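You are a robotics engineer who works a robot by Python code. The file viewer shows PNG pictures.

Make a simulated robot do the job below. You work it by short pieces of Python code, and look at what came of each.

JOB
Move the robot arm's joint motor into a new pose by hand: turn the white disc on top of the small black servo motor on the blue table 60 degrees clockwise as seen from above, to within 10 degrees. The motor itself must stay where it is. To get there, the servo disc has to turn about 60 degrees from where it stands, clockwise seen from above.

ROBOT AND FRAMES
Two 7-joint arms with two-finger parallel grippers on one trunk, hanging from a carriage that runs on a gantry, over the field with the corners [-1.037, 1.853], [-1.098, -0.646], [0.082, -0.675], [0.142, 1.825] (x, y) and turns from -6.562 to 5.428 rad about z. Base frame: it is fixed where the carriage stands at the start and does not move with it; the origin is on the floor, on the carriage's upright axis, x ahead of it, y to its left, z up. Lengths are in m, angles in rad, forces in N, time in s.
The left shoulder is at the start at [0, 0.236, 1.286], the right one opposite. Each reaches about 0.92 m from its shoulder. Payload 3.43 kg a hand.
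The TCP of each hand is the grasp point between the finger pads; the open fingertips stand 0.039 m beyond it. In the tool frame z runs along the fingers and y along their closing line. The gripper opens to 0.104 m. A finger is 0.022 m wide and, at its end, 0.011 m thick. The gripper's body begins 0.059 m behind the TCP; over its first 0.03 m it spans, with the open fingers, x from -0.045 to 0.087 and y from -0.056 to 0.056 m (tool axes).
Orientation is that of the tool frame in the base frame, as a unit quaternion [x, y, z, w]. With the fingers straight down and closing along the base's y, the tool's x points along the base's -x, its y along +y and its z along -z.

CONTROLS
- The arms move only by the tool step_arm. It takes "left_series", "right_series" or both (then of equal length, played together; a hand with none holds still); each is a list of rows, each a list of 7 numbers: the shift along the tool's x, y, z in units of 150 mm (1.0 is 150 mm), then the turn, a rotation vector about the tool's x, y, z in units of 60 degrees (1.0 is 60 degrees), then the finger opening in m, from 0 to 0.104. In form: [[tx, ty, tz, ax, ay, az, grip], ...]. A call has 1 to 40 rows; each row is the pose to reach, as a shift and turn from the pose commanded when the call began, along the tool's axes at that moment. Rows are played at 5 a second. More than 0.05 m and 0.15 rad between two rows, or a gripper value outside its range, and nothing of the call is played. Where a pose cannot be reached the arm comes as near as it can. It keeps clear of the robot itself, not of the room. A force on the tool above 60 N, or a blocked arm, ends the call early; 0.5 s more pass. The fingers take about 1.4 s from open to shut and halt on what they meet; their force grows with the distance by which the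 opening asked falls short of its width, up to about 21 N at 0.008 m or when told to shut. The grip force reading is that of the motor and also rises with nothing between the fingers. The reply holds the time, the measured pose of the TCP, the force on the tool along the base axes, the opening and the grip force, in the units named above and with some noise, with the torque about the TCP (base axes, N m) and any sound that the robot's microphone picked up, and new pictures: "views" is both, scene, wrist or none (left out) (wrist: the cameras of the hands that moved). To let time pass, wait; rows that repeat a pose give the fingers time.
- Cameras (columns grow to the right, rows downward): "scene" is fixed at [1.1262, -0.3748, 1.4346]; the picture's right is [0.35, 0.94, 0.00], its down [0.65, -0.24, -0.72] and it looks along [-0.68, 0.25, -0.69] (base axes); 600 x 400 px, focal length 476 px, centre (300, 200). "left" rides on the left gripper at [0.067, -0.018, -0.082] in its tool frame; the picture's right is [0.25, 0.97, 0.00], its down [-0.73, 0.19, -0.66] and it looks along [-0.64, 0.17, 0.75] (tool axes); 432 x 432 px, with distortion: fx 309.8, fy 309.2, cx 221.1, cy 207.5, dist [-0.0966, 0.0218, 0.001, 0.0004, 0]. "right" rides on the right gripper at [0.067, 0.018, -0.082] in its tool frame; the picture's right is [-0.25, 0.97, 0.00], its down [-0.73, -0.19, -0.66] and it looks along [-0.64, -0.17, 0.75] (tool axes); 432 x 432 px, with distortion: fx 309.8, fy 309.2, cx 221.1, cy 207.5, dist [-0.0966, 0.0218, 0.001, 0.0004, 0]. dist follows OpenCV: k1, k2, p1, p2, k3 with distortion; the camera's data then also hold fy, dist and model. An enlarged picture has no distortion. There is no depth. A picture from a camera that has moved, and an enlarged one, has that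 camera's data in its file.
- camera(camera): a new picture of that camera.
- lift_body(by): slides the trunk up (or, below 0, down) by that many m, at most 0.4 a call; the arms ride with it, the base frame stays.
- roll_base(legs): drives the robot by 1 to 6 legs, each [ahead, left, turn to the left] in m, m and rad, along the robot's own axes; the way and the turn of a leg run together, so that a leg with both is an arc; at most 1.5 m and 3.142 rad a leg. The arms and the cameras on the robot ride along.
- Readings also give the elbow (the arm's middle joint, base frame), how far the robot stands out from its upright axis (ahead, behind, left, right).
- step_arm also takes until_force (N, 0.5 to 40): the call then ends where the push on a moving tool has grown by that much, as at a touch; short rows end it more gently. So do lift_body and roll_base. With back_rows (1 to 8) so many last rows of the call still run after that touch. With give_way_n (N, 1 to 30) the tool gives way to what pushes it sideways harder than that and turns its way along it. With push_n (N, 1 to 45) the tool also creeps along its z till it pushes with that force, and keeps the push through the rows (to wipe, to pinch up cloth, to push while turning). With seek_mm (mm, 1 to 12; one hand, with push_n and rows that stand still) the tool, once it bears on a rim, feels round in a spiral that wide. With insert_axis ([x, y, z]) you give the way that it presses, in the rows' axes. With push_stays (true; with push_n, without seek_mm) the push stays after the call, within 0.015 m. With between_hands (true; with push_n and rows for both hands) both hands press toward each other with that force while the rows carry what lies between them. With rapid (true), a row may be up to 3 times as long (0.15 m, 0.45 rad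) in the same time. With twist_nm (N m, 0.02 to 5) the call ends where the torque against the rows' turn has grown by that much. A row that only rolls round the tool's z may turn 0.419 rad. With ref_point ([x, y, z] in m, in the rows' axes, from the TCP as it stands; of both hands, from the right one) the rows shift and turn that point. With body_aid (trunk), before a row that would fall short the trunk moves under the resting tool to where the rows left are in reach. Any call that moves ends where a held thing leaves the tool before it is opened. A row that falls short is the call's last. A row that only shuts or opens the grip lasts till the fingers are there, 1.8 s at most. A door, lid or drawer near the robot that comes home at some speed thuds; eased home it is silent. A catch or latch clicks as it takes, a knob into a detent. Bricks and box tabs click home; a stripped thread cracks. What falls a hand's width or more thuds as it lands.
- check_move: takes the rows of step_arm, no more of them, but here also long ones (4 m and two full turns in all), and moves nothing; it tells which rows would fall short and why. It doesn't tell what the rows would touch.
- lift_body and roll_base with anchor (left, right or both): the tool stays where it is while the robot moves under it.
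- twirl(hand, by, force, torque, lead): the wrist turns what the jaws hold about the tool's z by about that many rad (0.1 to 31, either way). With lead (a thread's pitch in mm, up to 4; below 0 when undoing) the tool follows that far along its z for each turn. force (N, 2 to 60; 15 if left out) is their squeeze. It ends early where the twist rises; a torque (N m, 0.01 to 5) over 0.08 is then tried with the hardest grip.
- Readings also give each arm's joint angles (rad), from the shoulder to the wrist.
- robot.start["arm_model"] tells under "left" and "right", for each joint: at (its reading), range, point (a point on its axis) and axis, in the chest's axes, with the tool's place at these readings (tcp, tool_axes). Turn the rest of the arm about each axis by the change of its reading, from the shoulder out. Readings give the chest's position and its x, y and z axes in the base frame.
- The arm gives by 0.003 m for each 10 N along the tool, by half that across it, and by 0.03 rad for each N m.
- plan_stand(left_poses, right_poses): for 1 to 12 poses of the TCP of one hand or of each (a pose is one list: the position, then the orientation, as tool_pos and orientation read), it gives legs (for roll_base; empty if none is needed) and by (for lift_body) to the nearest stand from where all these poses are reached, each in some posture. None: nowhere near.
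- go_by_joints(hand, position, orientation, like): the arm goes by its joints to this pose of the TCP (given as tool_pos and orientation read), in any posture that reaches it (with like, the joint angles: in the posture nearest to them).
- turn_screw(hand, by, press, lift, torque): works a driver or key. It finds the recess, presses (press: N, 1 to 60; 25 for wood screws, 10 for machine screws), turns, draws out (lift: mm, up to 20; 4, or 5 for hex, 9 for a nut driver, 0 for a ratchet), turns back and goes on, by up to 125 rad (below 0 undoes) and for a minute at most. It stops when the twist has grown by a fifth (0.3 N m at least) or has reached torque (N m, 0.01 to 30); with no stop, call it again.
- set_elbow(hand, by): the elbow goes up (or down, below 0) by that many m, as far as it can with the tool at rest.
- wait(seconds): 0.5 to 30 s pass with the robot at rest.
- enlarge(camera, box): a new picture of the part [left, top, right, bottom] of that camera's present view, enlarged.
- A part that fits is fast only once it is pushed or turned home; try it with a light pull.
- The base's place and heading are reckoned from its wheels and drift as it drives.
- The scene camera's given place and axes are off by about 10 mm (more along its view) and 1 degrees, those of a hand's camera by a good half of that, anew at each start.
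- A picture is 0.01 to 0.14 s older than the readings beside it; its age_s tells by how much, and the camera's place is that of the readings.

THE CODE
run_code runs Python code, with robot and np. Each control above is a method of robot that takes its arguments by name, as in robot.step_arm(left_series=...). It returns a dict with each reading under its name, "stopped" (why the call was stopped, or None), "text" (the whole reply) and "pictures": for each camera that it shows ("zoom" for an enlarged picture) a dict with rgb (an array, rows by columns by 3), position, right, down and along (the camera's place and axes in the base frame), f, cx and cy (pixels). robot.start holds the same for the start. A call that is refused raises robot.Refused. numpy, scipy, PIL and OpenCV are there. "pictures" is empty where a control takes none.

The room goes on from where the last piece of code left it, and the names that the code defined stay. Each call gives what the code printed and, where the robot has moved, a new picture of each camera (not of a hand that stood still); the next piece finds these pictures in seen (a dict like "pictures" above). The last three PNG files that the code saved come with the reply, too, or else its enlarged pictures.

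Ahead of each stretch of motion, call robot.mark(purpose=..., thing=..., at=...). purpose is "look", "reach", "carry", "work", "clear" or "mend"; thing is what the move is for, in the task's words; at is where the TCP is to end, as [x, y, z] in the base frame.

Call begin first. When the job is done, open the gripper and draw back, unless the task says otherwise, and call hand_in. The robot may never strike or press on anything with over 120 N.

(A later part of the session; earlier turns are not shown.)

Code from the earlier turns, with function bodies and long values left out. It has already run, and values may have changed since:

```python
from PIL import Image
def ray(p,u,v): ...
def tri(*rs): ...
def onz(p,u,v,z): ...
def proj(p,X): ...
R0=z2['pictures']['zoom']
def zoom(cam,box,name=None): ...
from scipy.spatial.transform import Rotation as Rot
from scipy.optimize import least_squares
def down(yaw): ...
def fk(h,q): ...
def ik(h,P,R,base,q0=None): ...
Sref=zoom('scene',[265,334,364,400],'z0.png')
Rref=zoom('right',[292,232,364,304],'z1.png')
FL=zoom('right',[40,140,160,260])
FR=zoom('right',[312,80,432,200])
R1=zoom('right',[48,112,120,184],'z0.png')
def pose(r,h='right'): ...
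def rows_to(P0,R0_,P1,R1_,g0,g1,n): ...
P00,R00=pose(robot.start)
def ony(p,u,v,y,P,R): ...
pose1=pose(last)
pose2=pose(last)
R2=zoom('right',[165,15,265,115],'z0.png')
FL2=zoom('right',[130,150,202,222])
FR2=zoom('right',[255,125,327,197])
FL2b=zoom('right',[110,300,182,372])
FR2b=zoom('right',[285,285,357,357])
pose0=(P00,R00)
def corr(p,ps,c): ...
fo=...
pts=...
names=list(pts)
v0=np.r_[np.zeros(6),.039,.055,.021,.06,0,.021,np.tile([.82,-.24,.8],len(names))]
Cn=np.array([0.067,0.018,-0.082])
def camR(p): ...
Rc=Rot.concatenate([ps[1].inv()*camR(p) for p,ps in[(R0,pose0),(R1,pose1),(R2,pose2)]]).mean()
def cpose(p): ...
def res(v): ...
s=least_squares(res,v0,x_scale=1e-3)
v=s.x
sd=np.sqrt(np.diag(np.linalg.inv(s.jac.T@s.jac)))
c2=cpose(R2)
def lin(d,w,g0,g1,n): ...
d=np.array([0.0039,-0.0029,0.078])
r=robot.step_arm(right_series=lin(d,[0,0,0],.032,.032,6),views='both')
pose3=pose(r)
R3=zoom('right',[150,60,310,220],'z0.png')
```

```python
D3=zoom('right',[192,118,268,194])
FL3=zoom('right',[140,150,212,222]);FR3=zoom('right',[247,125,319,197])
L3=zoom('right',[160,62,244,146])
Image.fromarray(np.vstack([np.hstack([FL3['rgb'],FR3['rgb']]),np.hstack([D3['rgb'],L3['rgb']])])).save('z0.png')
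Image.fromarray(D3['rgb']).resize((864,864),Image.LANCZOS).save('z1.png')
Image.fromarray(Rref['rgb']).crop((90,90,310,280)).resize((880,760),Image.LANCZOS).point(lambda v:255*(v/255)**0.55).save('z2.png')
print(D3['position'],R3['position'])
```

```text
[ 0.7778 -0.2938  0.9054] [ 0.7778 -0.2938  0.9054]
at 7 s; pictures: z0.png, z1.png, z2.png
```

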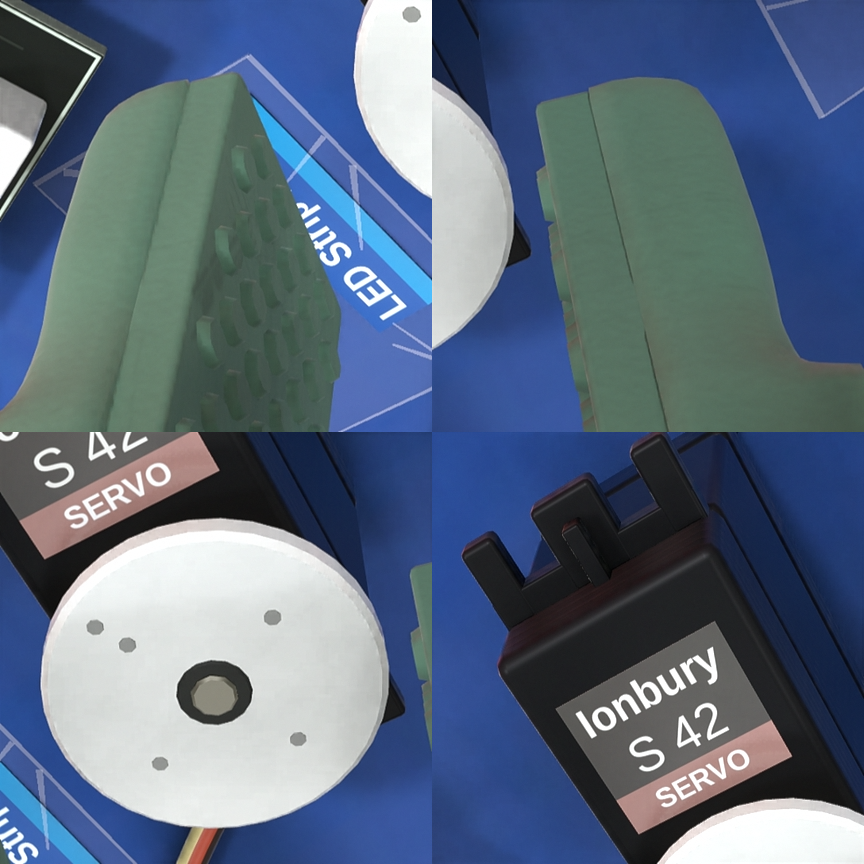

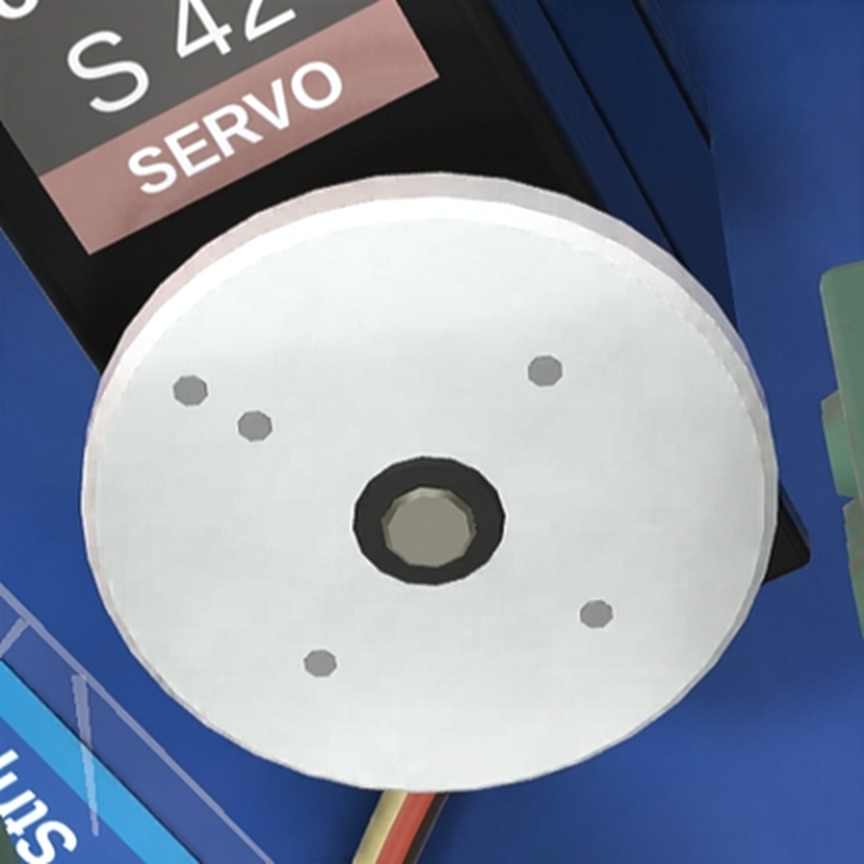

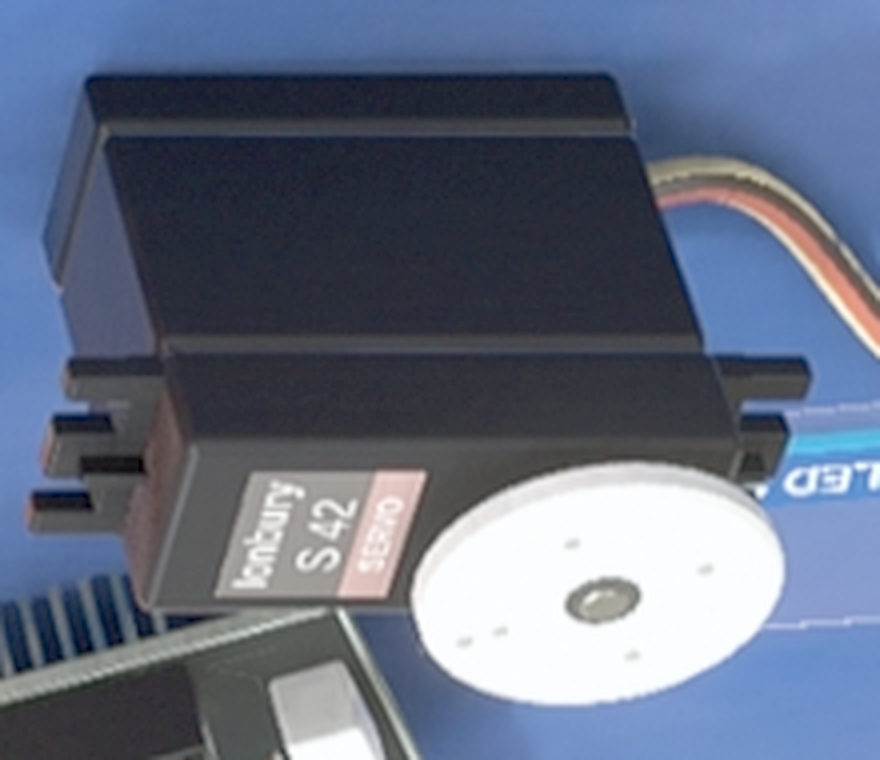

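```python
fo+= [(FL3,pose3,.032,-1,1,0,(239,71)),(FL3,pose3,.032,-1,-1,0,(340,309)),(FR3,pose3,.032,1,1,0,(104,102))]
pts['c'].append((D3,pose3,(214.5,260)));pts['h5'].append((D3,pose3,(95,195)));pts['h2'].append((D3,pose3,(298,307)))
pts['la'].append((L3,pose3,(284,189)));pts['lb'].append((L3,pose3,(124,276)));pts['lc'].append((L3,pose3,(359.5,324.5)))
pts['h1']=[(R1,pose1,(227,273.5)),(R2,pose2,(267,283)),(D3,pose3,(272.5,185))]
pts['h3']=[(R1,pose1,(227,330)),(R2,pose2,(213.5,368.5)),(D3,pose3,(160,331.5))]
pts['h4']=[(R1,pose1,(191.5,294)),(R2,pose2,(197,299)),(D3,pose3,(127,213))]
pts['ld']=[(R2,pose2,(157,260)),(L3,pose3,(208,402))]
names=list(pts)
def res(v):
    c=v[:6];z0,z1,w,L,b,wr=v[6:12];o=[]
    for p,ps,g,sy,sx,root,uv in fo:
        ps=cpose(p);z=(z0 if g>.1 else z1 if g>.035 else v[-1])-L*root
        o+=list((proj(corr(p,ps,c),ps[0]+ps[1].apply([sx*(wr if root else w)/2,sy*(g/2+b),z]))-uv)/(6 if root else 3))
    for i,n in enumerate(names):
        for p,ps,uv in pts[n]:
            o+=list((proj(corr(p,cpose(p),c),v[12+3*i:15+3*i])-uv)/(12 if ps is pose0 else 3))
    o+=list(c[:3]/.005)+list(c[3:]/.012)+[(z0-.039)/.002,(b-.0004)/.0007,(w-.0215)/.001]
    return np.array(o)
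v0=np.r_[v[:12],np.tile([.82,-.24,.79],len(names)),.025]
s=least_squares(res,v0,x_scale=1e-3);v=s.x;Cv=np.linalg.inv(s.jac.T@s.jac);sd=np.sqrt(np.diag(Cv))
print(v[:12],v[-1],sd[:12],s.fun.round(1),sep='\n')
c3=cpose(R3);W={n:v[12+3*i:15+3*i] for i,n in enumerate(names)}
for n in names: print(n,W[n],c3[1].inv().apply(W[n]-c3[0]))
C=np.mean([W[n] for n in('h1','h2','h3','h4')],0);print('centre',C,c3[1].inv().apply(C-c3[0]))
g=np.zeros(len(v));g[14]=1;g[-1]=1;print('sd rel z',np.sqrt(g@Cv@g))
Dc=corr(D3,c3,v[:6])
for uv in[(41,250),(388,245),(210,396),(218,110),(218,99),(218,86)]:
    print(uv,[round(np.linalg.norm((onz(Dc,*uv,C[2]-dz)-C)[:2])*1000,2) for dz in(0,.0005,.001,.002,.003)])
ang=lambda d:np.degrees(np.arctan2(d[1],d[0]))
a_disc0=ang(W['h5']-W['h2']);a_body0=ang(W['lc']+W['ld']-W['la']-W['lb']);print(a_disc0,a_body0)
```

```text
[ 0.0018 -0.0013  0.0048  0.005   0.0046  0.0143  0.0383  0.0263  0.0211
  0.0691  0.0007  0.0216]
0.02530985116927722
[0.0005 0.0002 0.0019 0.0011 0.0015 0.0015 0.0019 0.0019 0.0002 0.0005
 0.0002 0.0005]
[-1.2  0.2 -0.7  0.  -1.  -0.1 -0.6 -0.1  0.2  0.5 -0.2 -0.3 -0.7 -0.
  0.4 -0.5  1.4  0.1  1.2  0.5  1.6 -0.5 -0.3 -0.1  0.1  0.3 -0.7 -0.1
 -0.4 -0.5  0.2  0.1  0.9 -0.5 -0.5  0.2  0.2 -0.   0.9 -0.4 -0.5  0.2
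  0.2  0.2  0.8 -0.4 -0.4  0.2  0.1 -0.2  1.1 -0.4 -0.7  0.3 -1.5 -0.3
  1.8  2.6 -0.5 -1.2  0.1 -0.   0.7 -0.3 -0.4  0.2 -0.3 -0.5 -0.2 -0.1
  0.1  0.2  0.2  0.1  0.8 -0.5 -0.5  0.2  0.2  0.2  0.8 -0.5 -0.4  0.1
  0.1  0.   0.7 -0.3 -0.4  0.1  0.7  0.  -0.4 -0.   0.4 -0.3  1.   0.4
  0.4  1.2 -0.3  0.4 -0.4]
c [ 0.8247 -0.2437  0.7909] [0.0001 0.0009 0.0322]
h5 [ 0.8273 -0.2537  0.7907] [ 0.0076 -0.0061  0.0325]
h2 [ 0.8229 -0.2364  0.7909] [-0.0056  0.006   0.0321]
la [ 0.8113 -0.2664  0.7846] [0.0264 0.002  0.0386]
lb [ 0.8246 -0.2707  0.786 ] [ 0.0239 -0.0118  0.0373]
lc [ 0.8144 -0.2543  0.7849] [0.0142 0.0049 0.0383]
foot [ 0.8078 -0.2705  0.7493] [0.0314 0.0033 0.074 ]
h1 [ 0.8174 -0.2455  0.7909] [0.0051 0.0065 0.0322]
h3 [ 0.8321 -0.2419  0.7909] [-0.0051 -0.0048  0.0322]
h4 [ 0.8266 -0.251   0.7907] [ 0.0055 -0.0043  0.0325]
ld [ 0.8287 -0.2577  0.7841] [ 0.0104 -0.0093  0.0391]
centre [ 0.8247 -0.2437  0.7908] [-0.      0.0009  0.0323]
sd rel z 0.0011578318075334282
(41, 250) [np.float64(12.77), np.float64(12.8), np.float64(12.84), np.float64(12.94), np.float64(13.06)]
(388, 245) [np.float64(12.95), np.float64(12.99), np.float64(13.03), np.float64(13.14), np.float64(13.28)]
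(210, 396) [np.float64(12.49), np.float64(12.87), np.float64(13.25), np.float64(14.0), np.float64(14.75)]
(218, 110) [np.float64(12.38), np.float64(12.12), np.float64(11.85), np.float64(11.33), np.float64(10.8)]
(218, 99) [np.float64(13.22), np.float64(12.96), np.float64(12.7), np.float64(12.18), np.float64(11.67)]
(218, 86) [np.float64(14.2), np.float64(13.95), np.float64(13.69), np.float64(13.18), np.float64(12.67)]
-75.62932838505812 73.69534616554535
at 7 s; pictures: none, as the robot has not moved
```

```python
cal=v[:6].copy()
d=np.array([0.0,0.0009,0.012])
robot.mark(purpose='reach',thing='white disc on the servo motor',at=[float(x) for x in c3[0]+c3[1].apply(d)])
r=robot.step_arm(right_series=lin(d,[0,0,0],.032,.032,3),views='wrist');last=r
def brief(r): print({k:r[k] for k in r if k.startswith('right') or k in('stopped','time')})
brief(r)
D4=zoom('right',[192,128,274,210]);c4=cpose(D4);print(c4[0],c4[1].as_quat(),c4[1].inv().apply(C-c4[0]))
print({n:proj(corr(D4,c4,cal),W[n])*2 for n in('h1','h2','h3','h4','h5')})
Image.fromarray(D4['rgb']).resize((864,864),Image.LANCZOS).save('z1.png')
```

```text
{'stopped': None, 'time': 8.1, 'right_tool_pos': [0.8218, -0.2425, 0.8131], 'right_orientation': [-0.513, 0.858, -0.002, -0.001], 'right_contact_force': [0.0, -0.9, -0.1], 'right_ft_torque': [0.01, 0.0, -0.02], 'right_finger_gap': 0.0322, 'right_grip_force': 0.1, 'right_joint angles': [0.511, 0.428, 0.583, 0.504, 2.559, 1.836, 1.772], 'right_elbow': [0.466, -0.3477, 1.0835], "right joints allow a turn about the tool's z of": [1.222, -4.712]}
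[ 0.8233 -0.2431  0.8115] [ 0.5137 -0.858   0.0028  0.0005] [-0.0002 -0.0015  0.0207]
{'h1': array([454.031 , 423.5631]), 'h2': array([507.153 , 654.6325]), 'h3': array([234.3852, 700.4861]), 'h4': array([166.1397, 475.7508]), 'h5': array([101.2549, 441.8396])}
at 8 s; pictures: scene, right, z1.png
```

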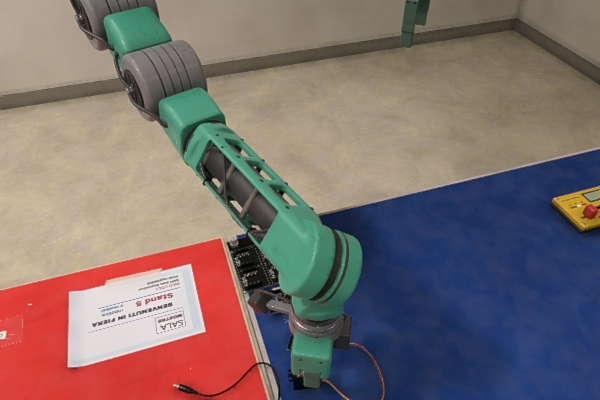

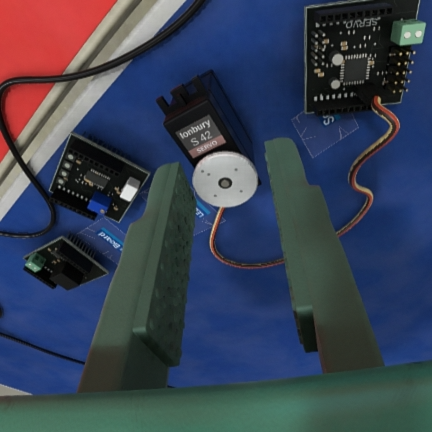

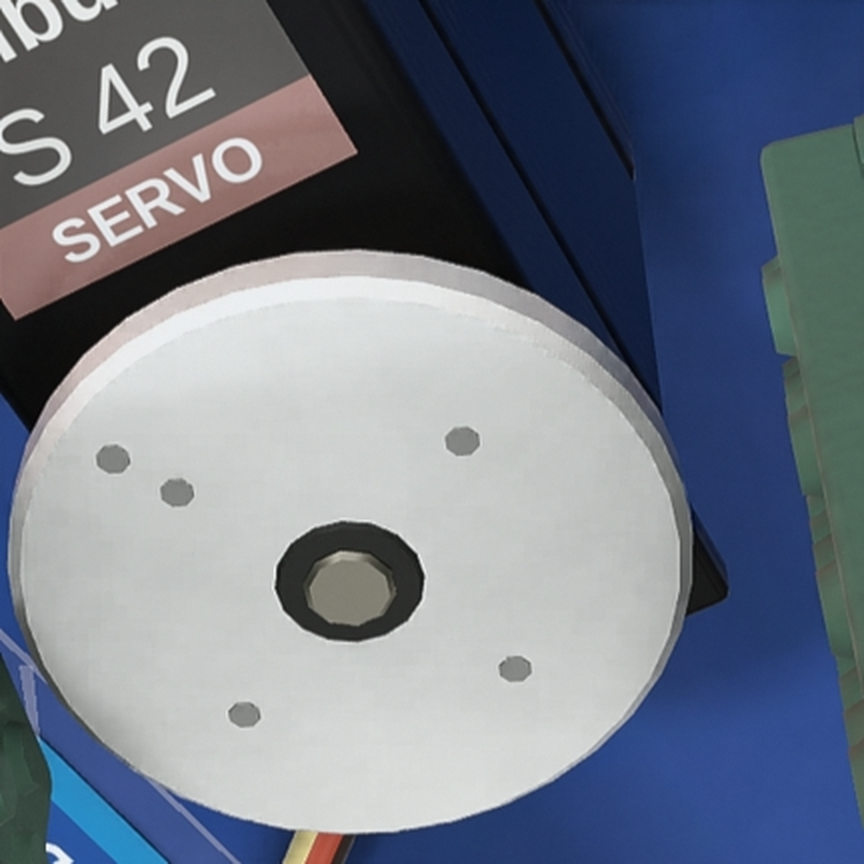

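```python
HN=('h1','h2','h3','h4','h5')
obs3=dict(h1=(272.5,185),h2=(298,307),h3=(160,331.5),h4=(127,213),h5=(95,195))
H={n:onz(Dc,*obs3[n],C[2]) for n in HN};C3=np.mean([H[n] for n in HN[:4]],0);H={n:H[n]-C3 for n in HN}
print({n:(np.linalg.norm(H[n]).round(5),ang(H[n]).round(1)) for n in HN})
def discfit(p,obs):
    cp=cpose(p);pc=corr(p,cp,cal)
    f=lambda x:np.concatenate([proj(pc,x[:3]+Rot.from_euler('z',x[3],degrees=True).apply(H[n]))-obs[n] for n in obs])
    s=least_squares(f,np.r_[C,-20],x_scale=[1e-3]*3+[1])
    print('world',s.x,'tool',cp[1].inv().apply(s.x[:3]-cp[0]),'rms',s.fun.std().round(2));return s.x
discfit(D3,obs3)
discfit(D4,{n:np.array(u)/2 for n,u in dict(h1=(462.5,441),h2=(515,668.5),h3=(244.5,714),h4=(177,492),h5=(113,459)).items()})
```

```text
{'h1': (np.float64(0.0076), np.float64(-166.0)), 'h2': (np.float64(0.0076), np.float64(103.9)), 'h3': (np.float64(0.00757), np.float64(14.0)), 'h4': (np.float64(0.00759), np.float64(-75.8)), 'h5': (np.float64(0.01032), np.float64(-76.0))}
world [ 0.8246 -0.2437  0.7908  0.0009] tool [0.     0.001  0.0323] rms 0.01
world [ 0.8252 -0.2427  0.7903 -0.0161] tool [-0.0014 -0.0014  0.0212] rms 0.15
at 8 s; pictures: none, as the robot has not moved
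```

```python
import cv2
def holes(p):
    g=cv2.cvtColor(p['rgb'],cv2.COLOR_RGB2GRAY).astype(np.float32)
    mn=p['rgb'].min(2);n,lab,st,ce=cv2.connectedComponentsWithStats((mn>150).astype(np.uint8))
    i=1+np.argmax(st[1:,4]);hull=cv2.convexHull(np.argwhere(lab==i)[:,::-1].astype(np.int32));m=np.zeros(g.shape,np.uint8);cv2.fillConvexPoly(m,hull,1);m=cv2.erode(m,np.ones((7,7),np.uint8))
    bg=cv2.medianBlur(g.astype(np.uint8),41).astype(np.float32)
    n,lab,st,ce=cv2.connectedComponentsWithStats(((g<bg*.84)&(m>0)).astype(np.uint8))
    return [(ce[j].round(1),int(st[j,4])) for j in range(1,n) if 15<st[j,4]<400]
print(holes(D4))
d=np.array([-0.001,-0.001,0.001])
robot.mark(purpose='reach',thing='white disc on the servo motor',at=[float(x) for x in c4[0]+c4[1].apply(d)])
r=robot.step_arm(right_series=lin(d,[0,0,0],.029,.029,1),views='wrist');last=r;brief(r)
D5=zoom('right',[188,136,274,222]);c5=cpose(D5);print(c5[0],c5[1].as_quat());print(holes(D5))
Image.fromarray(D5['rgb']).resize((864,864),Image.LANCZOS).save('z1.png')
```

```text
[(array([230.8, 220.2]), 199), (array([ 56.1, 229.3]), 195), (array([ 88.1, 245.9]), 187), (array([257.1, 334. ]), 175), (array([121.7, 356.8]), 164), (array([162.1, 416.8]), 21)]
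{'stopped': None, 'time': 8.9, 'right_tool_pos': [0.8251, -0.2449, 0.8115], 'right_orientation': [-0.513, 0.858, -0.002, -0.001], 'right_contact_force': [-0.3, -0.1, -0.6], 'right_ft_torque': [0.01, 0.03, 0.0], 'right_finger_gap': 0.0289, 'right_grip_force': 0.0, 'right_joint angles': [0.511, 0.443, 0.571, 0.497, 2.562, 1.827, 1.775], 'right_elbow': [0.4662, -0.3472, 1.0873], "right joints allow a turn about the tool's z of": [1.222, -4.712]}
[ 0.8254 -0.2426  0.8109] [ 0.5137 -0.858   0.0018  0.0005]
[(array([256.5, 154.5]), 188), (array([ 87. , 163.5]), 187), (array([117.9, 179.7]), 184), (array([281.4, 265.9]), 162), (array([150. , 288.1]), 153), (array([114.8, 368.5]), 32), (array([146.6, 398.6]), 291)]
at 9 s; pictures: scene, right, z1.png
```

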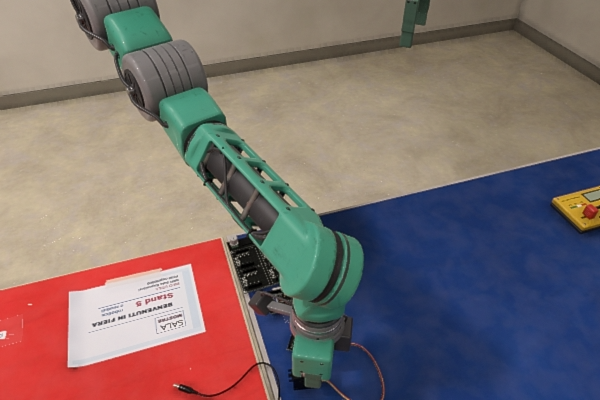

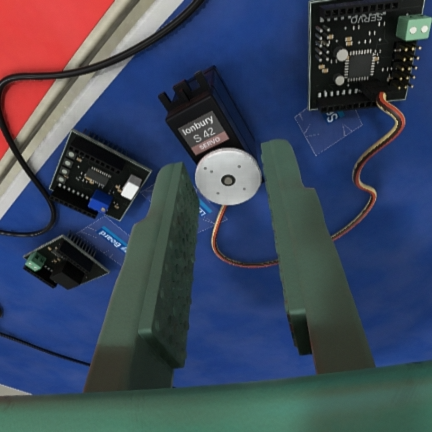

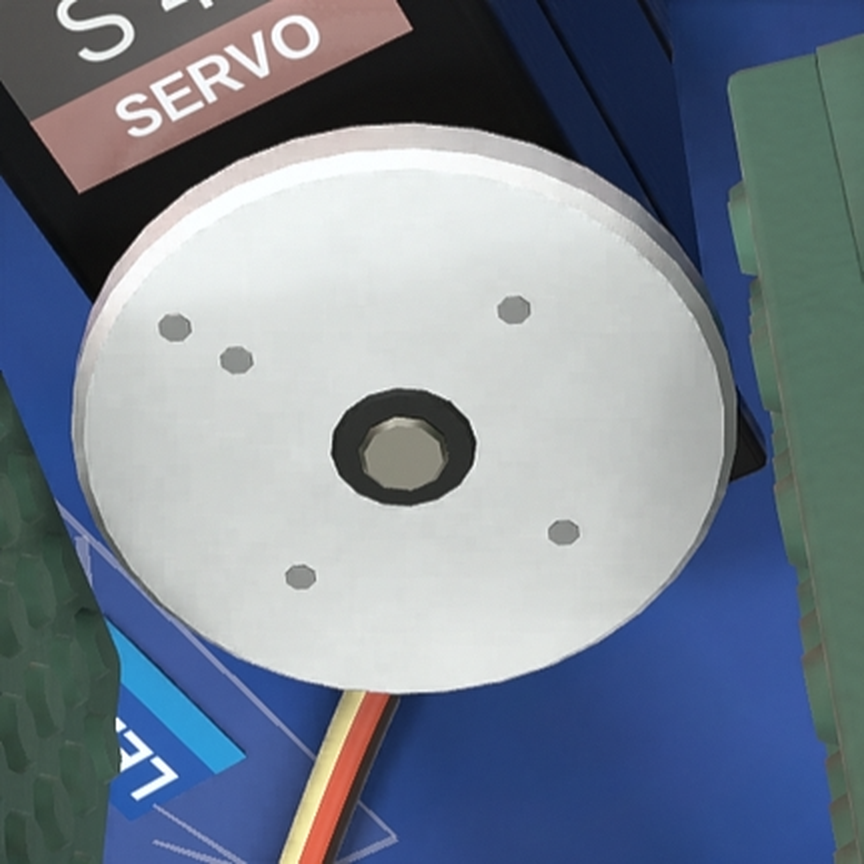

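```python
def autofit(p,a0):
    hs=np.array([h[0] for h in holes(p)])+.4;pc=corr(p,cpose(p),cal);obs={}
    pr={n:proj(pc,Cnow+Rot.from_euler('z',a0,degrees=True).apply(H[n])) for n in HN}
    best=None
    for h in hs:
        for n0 in HN:
            sh=h-pr[n0];ds={n:np.linalg.norm(hs-pr[n]-sh,axis=1) for n in HN};c=sum(min(x.min(),30) for x in ds.values())
            if best is None or c<best[0]: best=(c,{n:hs[ds[n].argmin()] for n in HN if ds[n].min()<25})
    print(list(best[1]));return discfit(p,best[1])
Cnow=C.copy()
x5=autofit(D5,0);t=c5[1].inv().apply(x5[:3]-c5[0])
if abs(t[1])<.001 and abs(t[0])<.0015 and t[2]<.021:
    robot.mark(purpose='reach',thing='white disc on the servo motor',at=[float(x) for x in c5[0]])
    r=robot.step_arm(right_series=[[0,0,0,0,0,0,0.014]],views='wrist');last=r;brief(r)
    D6=zoom('right',[188,136,274,222]);c6=cpose(D6);print(c6[0],c6[1].as_quat());x6=autofit(D6,0)
    Image.fromarray(D6['rgb']).resize((864,864),Image.LANCZOS).save('z1.png')
    S6=zoom('scene',[265,334,364,400],'z2.png')
```

```text
['h1', 'h2', 'h3', 'h4', 'h5']
world [ 0.8252 -0.2427  0.7904  0.0071] tool [0.0001 0.0002 0.0204] rms 0.17
{'stopped': None, 'time': 9.9, 'right_tool_pos': [0.825, -0.2449, 0.8113], 'right_orientation': [-0.513, 0.858, -0.002, -0.001], 'right_contact_force': [0.5, 0.4, 0.0], 'right_mean force': [0.33, 0.11, 0.21], 'right_ft_torque': [-0.01, 0.03, 0.02], 'right_finger_gap': 0.0253, 'right_grip_force': 21.2, 'right_joint angles': [0.511, 0.443, 0.571, 0.497, 2.562, 1.827, 1.775], 'right_elbow': [0.4662, -0.3472, 1.0873], "right joints allow a turn about the tool's z of": [1.222, -4.712]}
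[ 0.8254 -0.2426  0.8107] [ 0.5137 -0.858   0.0018  0.0005]
['h1', 'h2', 'h3', 'h4', 'h5']
world [ 0.8256 -0.2429  0.7905 -0.1058] tool [ 0.     -0.0003  0.0202] rms 0.32
at 10 s; pictures: scene, right, z1.png, z2.png
```

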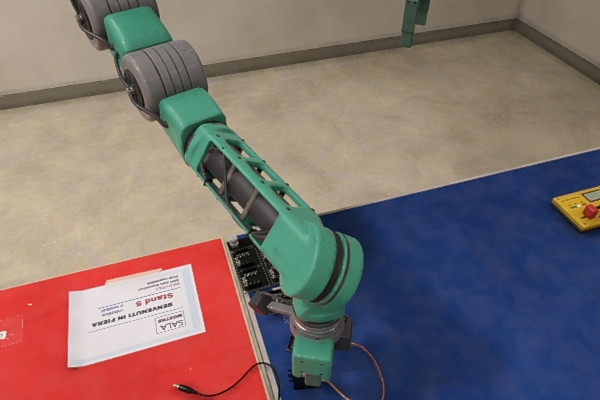

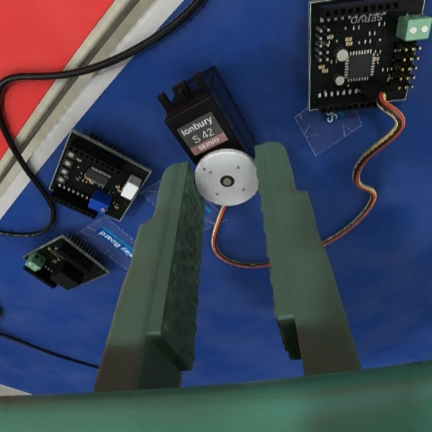

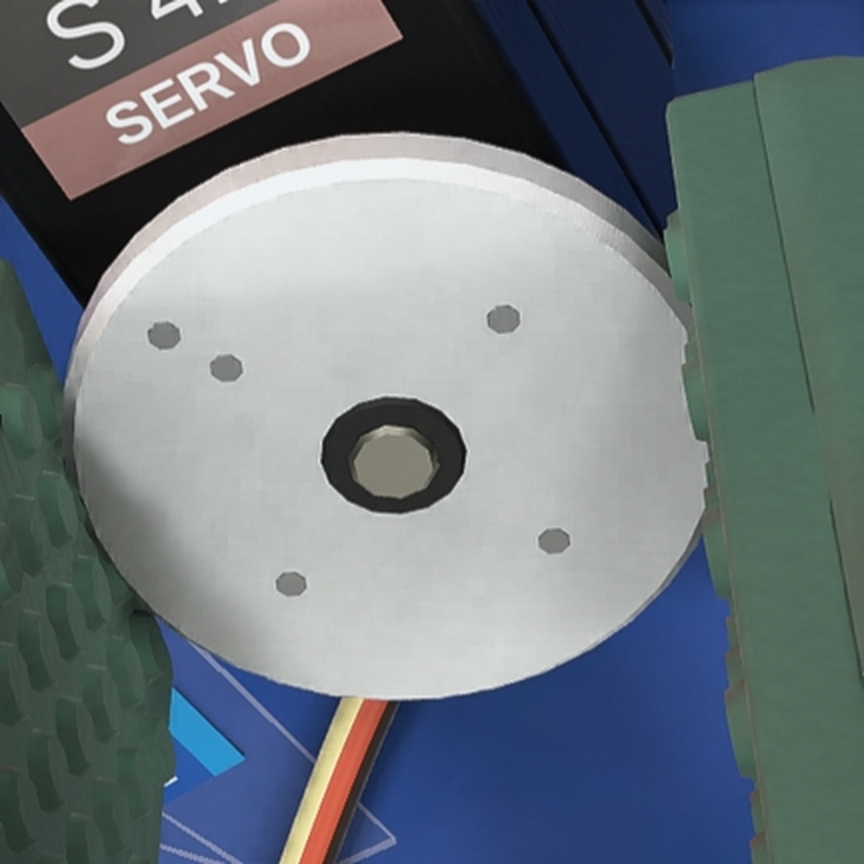

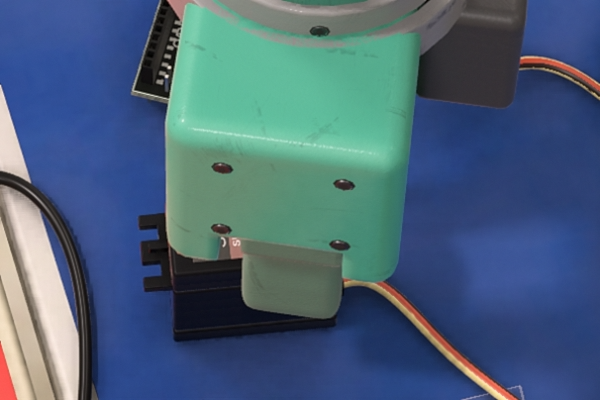

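```python
robot.mark(purpose='work',thing='white disc on the servo motor',at=[float(c6[0][0]),float(c6[0][1]),float(c6[0][2]-.001)])
rows=[[0,0,dz/150,0,0,a/60,0.014] for dz,a in[(1.8,0),(3.5,0),(3.5,2),(3.5,7),(3.5,12)]]
r=robot.step_arm(right_series=rows,views='wrist');last=r;brief(r)
D7=zoom('right',[188,136,274,222]);c7=cpose(D7);print(c7[0],c7[1].as_quat());x7=autofit(D7,-12)
Image.fromarray(D7['rgb']).resize((864,864),Image.LANCZOS).save('z1.png')
S7=zoom('scene',[265,334,364,400],'z2.png')
```

```text
{'stopped': None, 'time': 11.3, 'right_tool_pos': [0.827, -0.2433, 0.8108], 'right_orientation': [-0.424, 0.906, -0.001, -0.002], 'right_contact_force': [-1.7, -0.8, 5.5], 'right_ft_torque': [-0.08, 0.01, -0.01], 'right_finger_gap': 0.0253, 'right_grip_force': 21.0, 'right_joint angles': [0.51, 0.457, 0.543, 0.513, 2.562, 1.834, 1.977], 'right_elbow': [0.4691, -0.3482, 1.0859], "right joints allow a turn about the tool's z of": [1.047, -5.061]}
[ 0.8274 -0.2431  0.8109] [ 0.4229 -0.9062  0.0019  0.0015]
['h1', 'h2', 'h3', 'h4', 'h5']
world [  0.8277  -0.2433   0.7905 -11.8284] tool [-0.0001 -0.0003  0.0204] rms 0.39
at 11 s; pictures: scene, right, z1.png, z2.png
```

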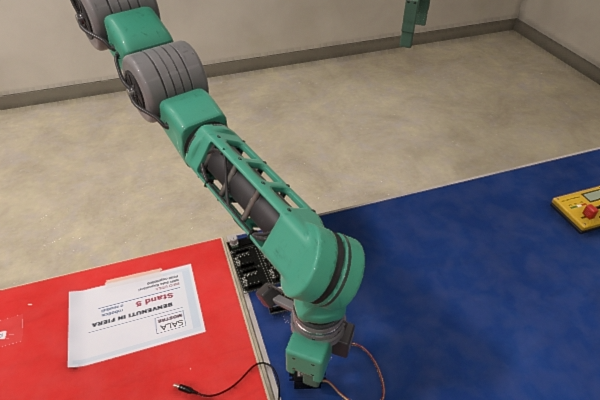

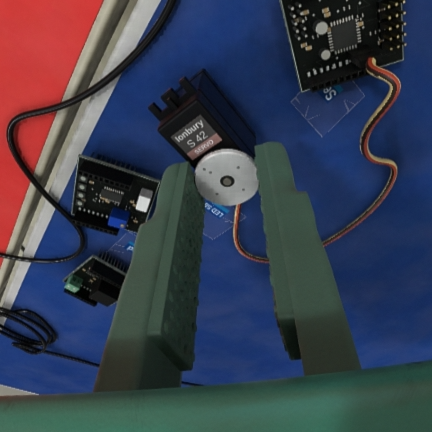

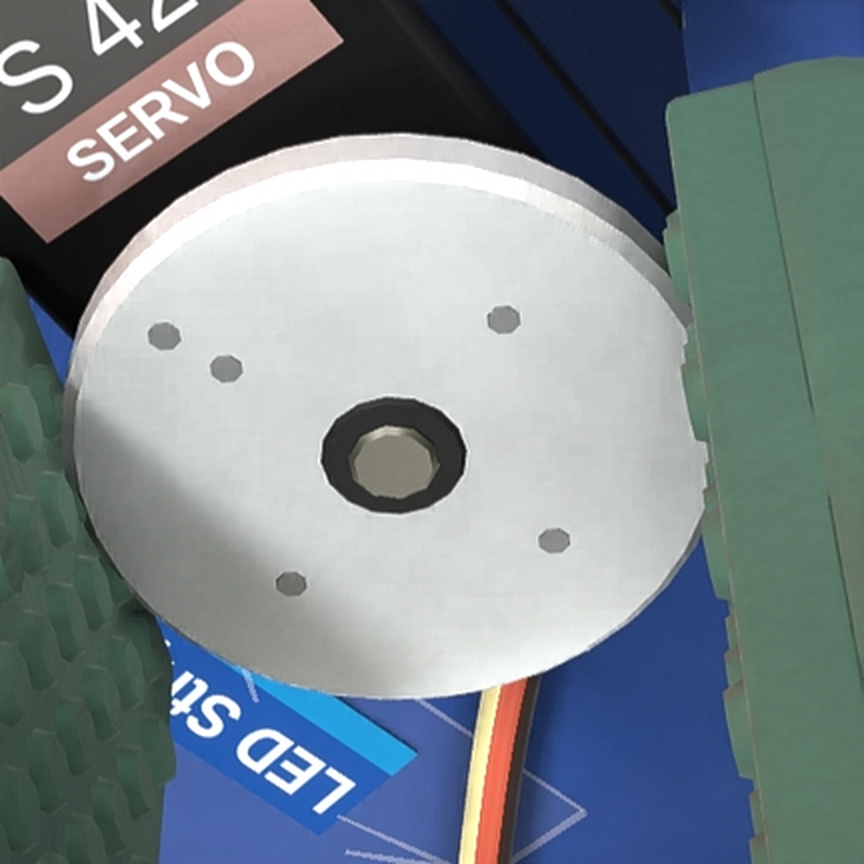

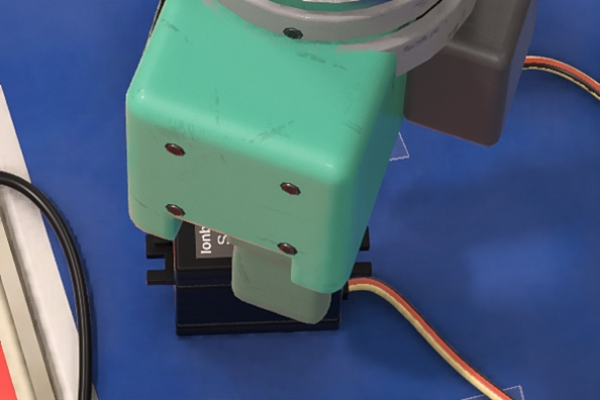

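```python
def bodyang(p,a,b,z=0.7845):
    pc=corr(p,cpose(p),cal);A=onz(pc,a[0]/2,a[1]/2,z);B=onz(pc,b[0]/2,b[1]/2,z);print('body',round(ang(A-B)+90,2),(A+B)/2,np.linalg.norm(A-B).round(4))
bodyang(D3,(90,255),(439,76));bodyang(D5,(79,193),(412,29));bodyang(D6,(71,200),(402,38));bodyang(D7,(47,243),(344,41))
gam=lambda a:(255*(a/255.)**.55).astype(np.uint8)
Image.fromarray(np.vstack([gam(p['rgb'][200:360,120:420]) for p in(Sref,S6,S7)])).resize((750,1200),Image.LANCZOS).save('z0.png')
B7=zoom('right',[140,55,280,195]);Image.fromarray(gam(B7['rgb'])).resize((864,864),Image.LANCZOS).save('z1.png')
```

```text
body 75.56 [ 0.8215 -0.256   0.7845] 0.0147
body 75.37 [ 0.8219 -0.2553  0.7845] 0.0146
body 75.24 [ 0.8223 -0.2553  0.7845] 0.0145
body 71.82 [ 0.8237 -0.2556  0.7845] 0.0146
at 11 s; pictures: z0.png, z1.png
```

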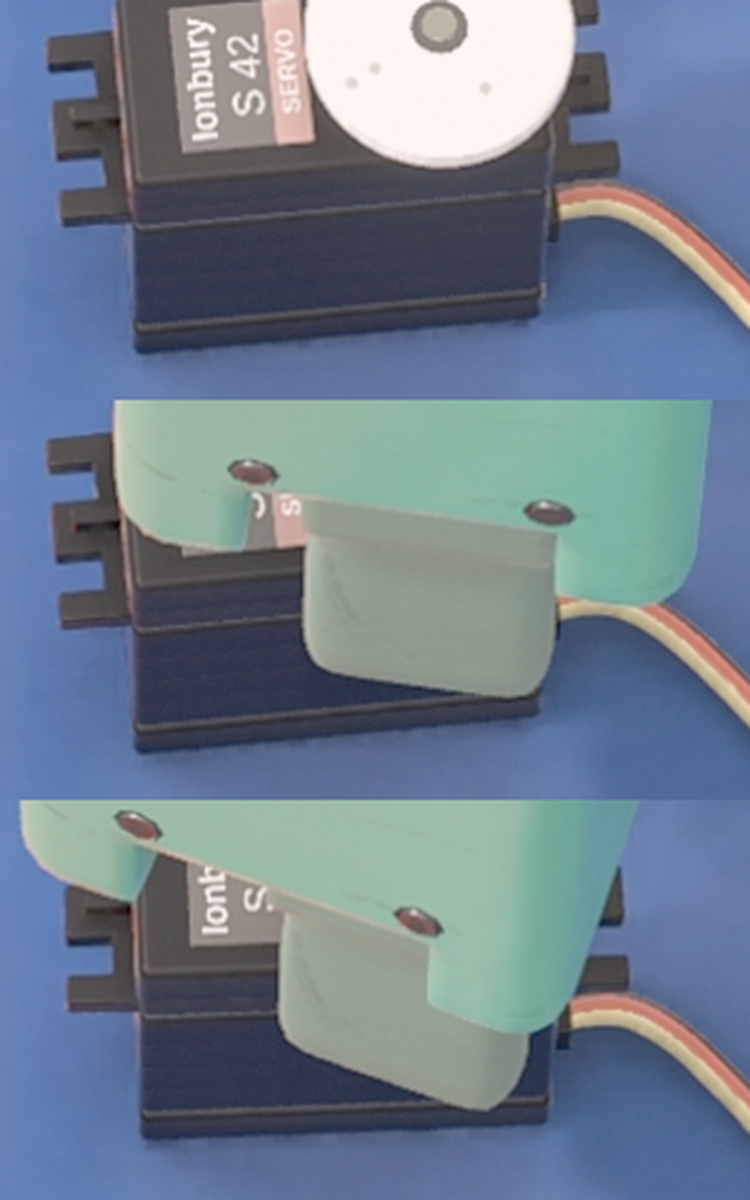

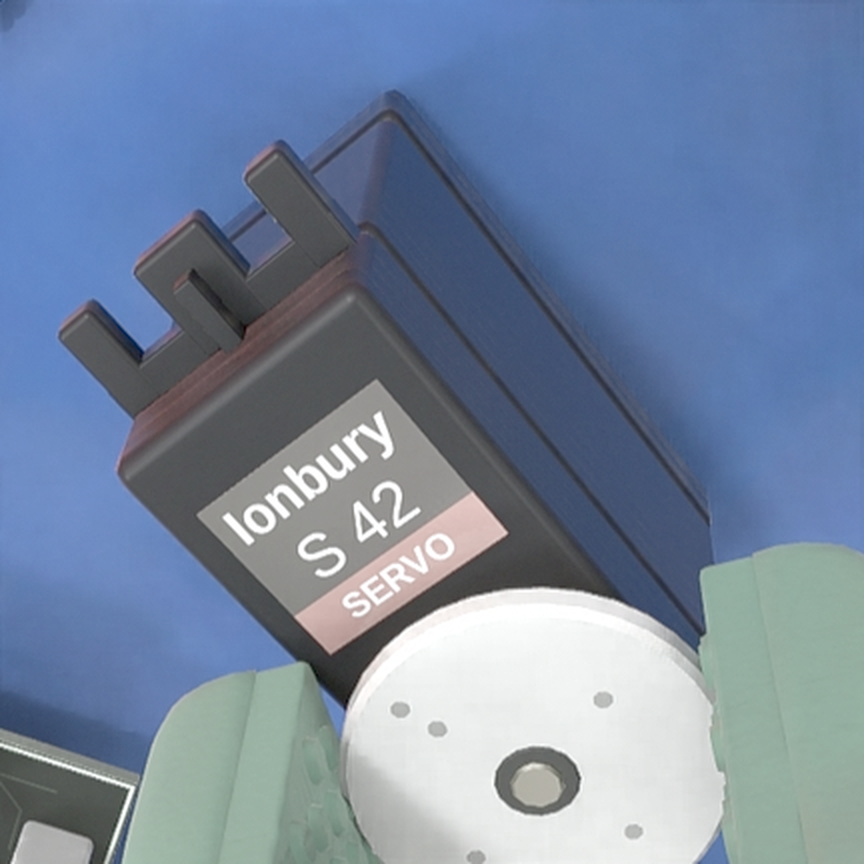

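```python
robot.mark(purpose='work',thing='white disc on the servo motor',at=[0.8265,-0.2432,0.8105])
d=c7[1].inv().apply([-0.0007,-0.0002,-0.0032])
r=robot.step_arm(right_series=lin(d,[0,0,0],.014,.014,2),views='wrist');last=r;brief(r)
D8=zoom('right',[188,136,274,222]);c8=cpose(D8);print(c8[0],c8[1].as_quat());x8=autofit(D8,-12)
Image.fromarray(D8['rgb']).resize((864,864),Image.LANCZOS).save('z1.png')
S8=zoom('scene',[265,334,364,400],'z2.png')
```

```text
{'stopped': None, 'time': 12.0, 'right_tool_pos': [0.827, -0.2431, 0.8107], 'right_orientation': [-0.422, 0.907, -0.002, -0.001], 'right_contact_force': [-2.0, -1.6, 9.1], 'right_ft_torque': [-0.11, 0.04, -0.03], 'right_finger_gap': 0.0253, 'right_grip_force': 21.3, 'right_joint angles': [0.508, 0.456, 0.541, 0.515, 2.56, 1.833, 1.983], 'right_elbow': [0.4691, -0.3482, 1.0859], "right joints allow a turn about the tool's z of": [1.047, -5.061]}
[ 0.826  -0.2425  0.8108] [ 0.4223 -0.9065  0.0023  0.001 ]
['h1', 'h2', 'h3', 'h4', 'h5']
world [  0.8263  -0.2427   0.7905 -11.9263] tool [-0.0001 -0.0003  0.0203] rms 0.35
at 12 s; pictures: scene, z1.png, z2.png
```

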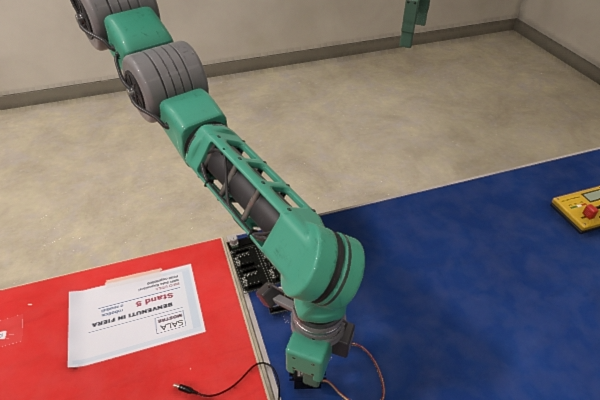

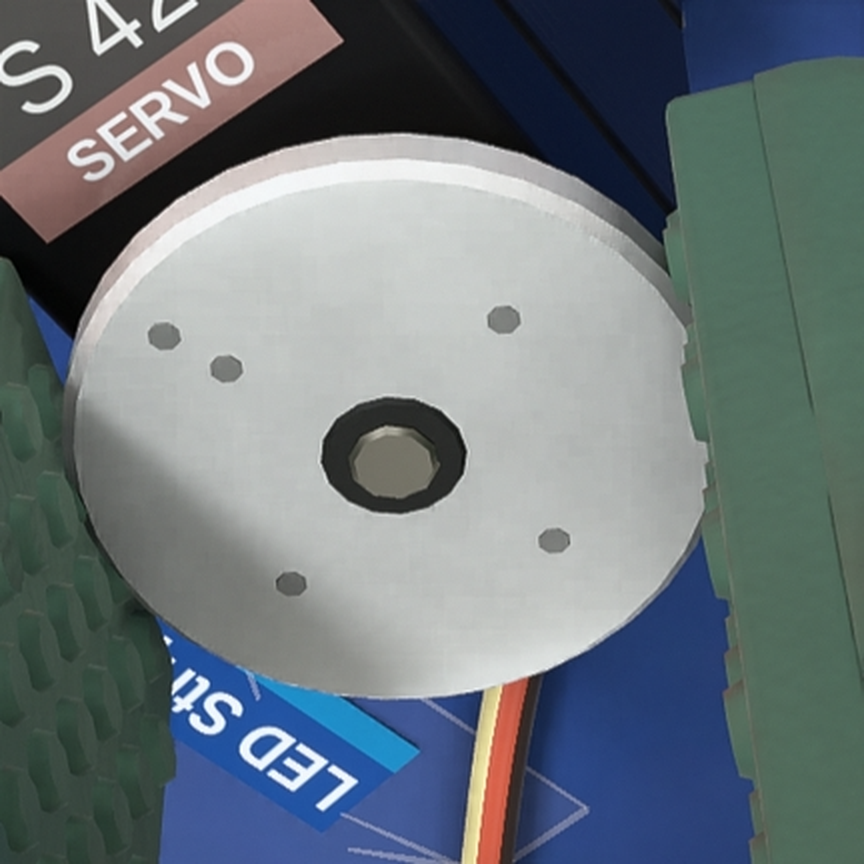

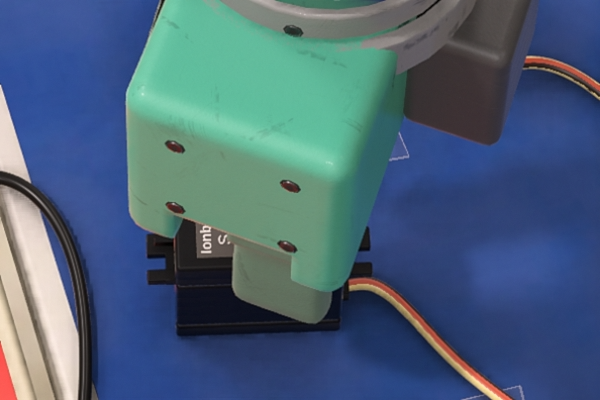

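```python
d=c8[1].inv().apply([-0.0017,-0.0012,-0.0035])/.15
rows=[[*map(float,d*k),0,0,a/60,0.014] for k,a in[(.5,0),(1,0),(1,2),(1,7),(1,12),(1,17),(1,20)]]
r=robot.step_arm(right_series=rows,views='wrist');last=r;brief(r)
D9=zoom('right',[188,136,274,222]);c9=cpose(D9);print(c9[0],c9[1].as_quat());x9=autofit(D9,-32)
B9=zoom('right',[135,70,275,210]);Image.fromarray(gam(B9['rgb'])).resize((864,864),Image.LANCZOS).save('z1.png')
S9=zoom('scene',[265,334,364,400],'z2.png')
```

```text
{'stopped': None, 'time': 13.8, 'right_tool_pos': [0.8272, -0.2433, 0.8106], 'right_orientation': [-0.258, 0.966, -0.002, 0.006], 'right_contact_force': [-1.4, -1.0, 13.6], 'right_ft_torque': [-0.17, 0.03, 0.02], 'right_finger_gap': 0.0253, 'right_grip_force': 21.1, 'right_joint angles': [0.51, 0.443, 0.518, 0.569, 2.557, 1.838, 2.327], 'right_elbow': [0.4641, -0.3494, 1.0796], "right joints allow a turn about the tool's z of": [0.698, -5.411]}
[ 0.8277 -0.243   0.8113] [ 0.2583 -0.966   0.0023 -0.0067]
['h1', 'h2', 'h3', 'h4', 'h5']
world [  0.8282  -0.2433   0.7911 -31.8863] tool [-0.0001 -0.0003  0.0202] rms 0.23
at 14 s; pictures: scene, right, z1.png, z2.png
```

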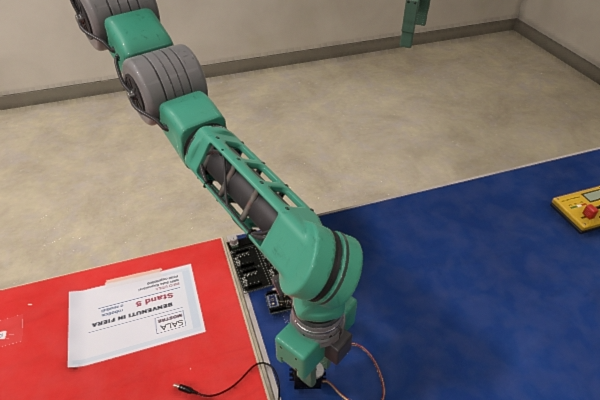

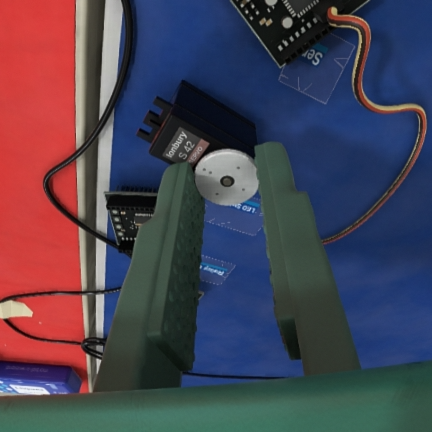

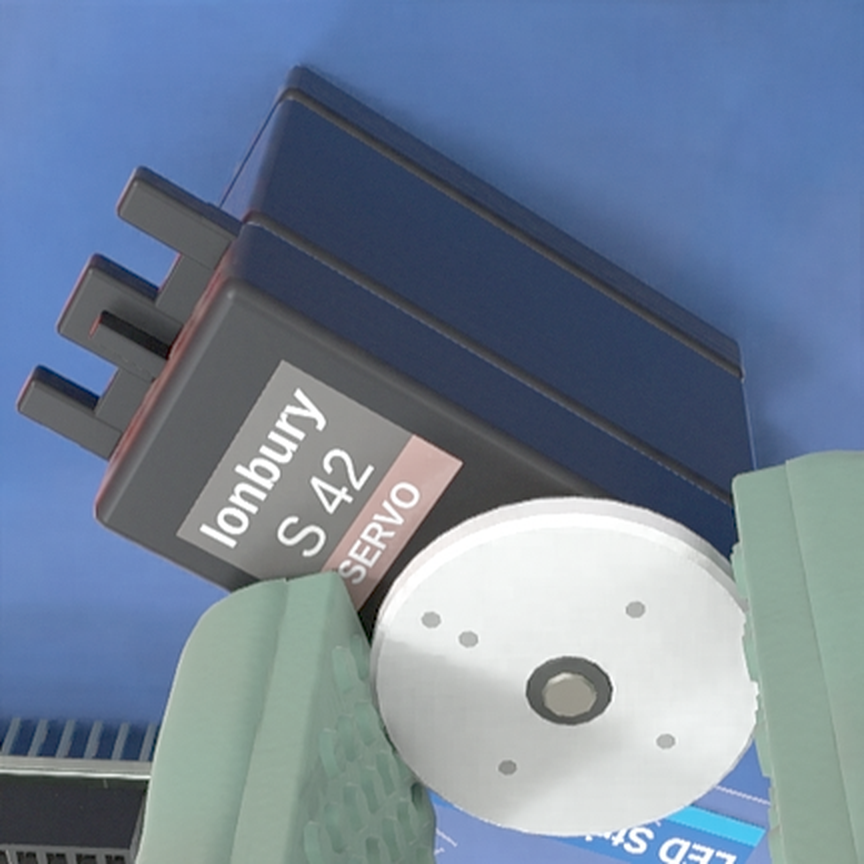

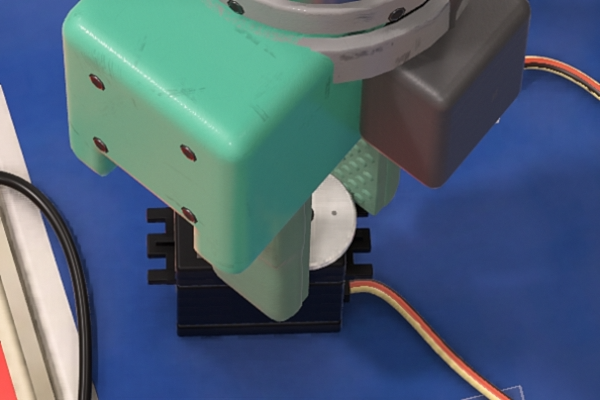

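```python
rows=[[0,0,0,0,0,a/60,0.014] for a in(2.5,7.5,12.5,17.5,22.5,27.5,30.3)]
r=robot.step_arm(right_series=rows,views='wrist');last=r;brief(r)
D10=zoom('right',[188,136,274,222]);c10=cpose(D10);print(c10[0],c10[1].as_quat());x10=autofit(D10,-62)
B10=zoom('right',[130,80,275,225]);Image.fromarray(gam(B10['rgb'])).resize((864,864),Image.LANCZOS).save('z1.png')
S10=zoom('scene',[265,334,364,400],'z2.png')
```

```text
{'stopped': None, 'time': 15.6, 'right_tool_pos': [0.8267, -0.2421, 0.8123], 'right_orientation': [0.003, 1.0, -0.002, 0.004], 'right_contact_force': [-2.4, -0.6, 13.6], 'right_ft_torque': [-0.16, 0.05, -0.01], 'right_finger_gap': 0.0253, 'right_grip_force': 21.0, 'right_joint angles': [0.51, 0.466, 0.463, 0.611, 2.546, 1.857, 2.847], 'right_elbow': [0.4644, -0.3484, 1.0752], "right joints allow a turn about the tool's z of": [0.175, -5.934]}
[ 0.8271 -0.2437  0.8104] [-0.0023 -1.      0.0028 -0.0039]
['h1', 'h2', 'h3', 'h4', 'h5']
world [  0.8275  -0.2441   0.7901 -61.9763] tool [-0.0002 -0.0003  0.0204] rms 0.32
at 16 s; pictures: scene, right, z1.png, z2.png
```

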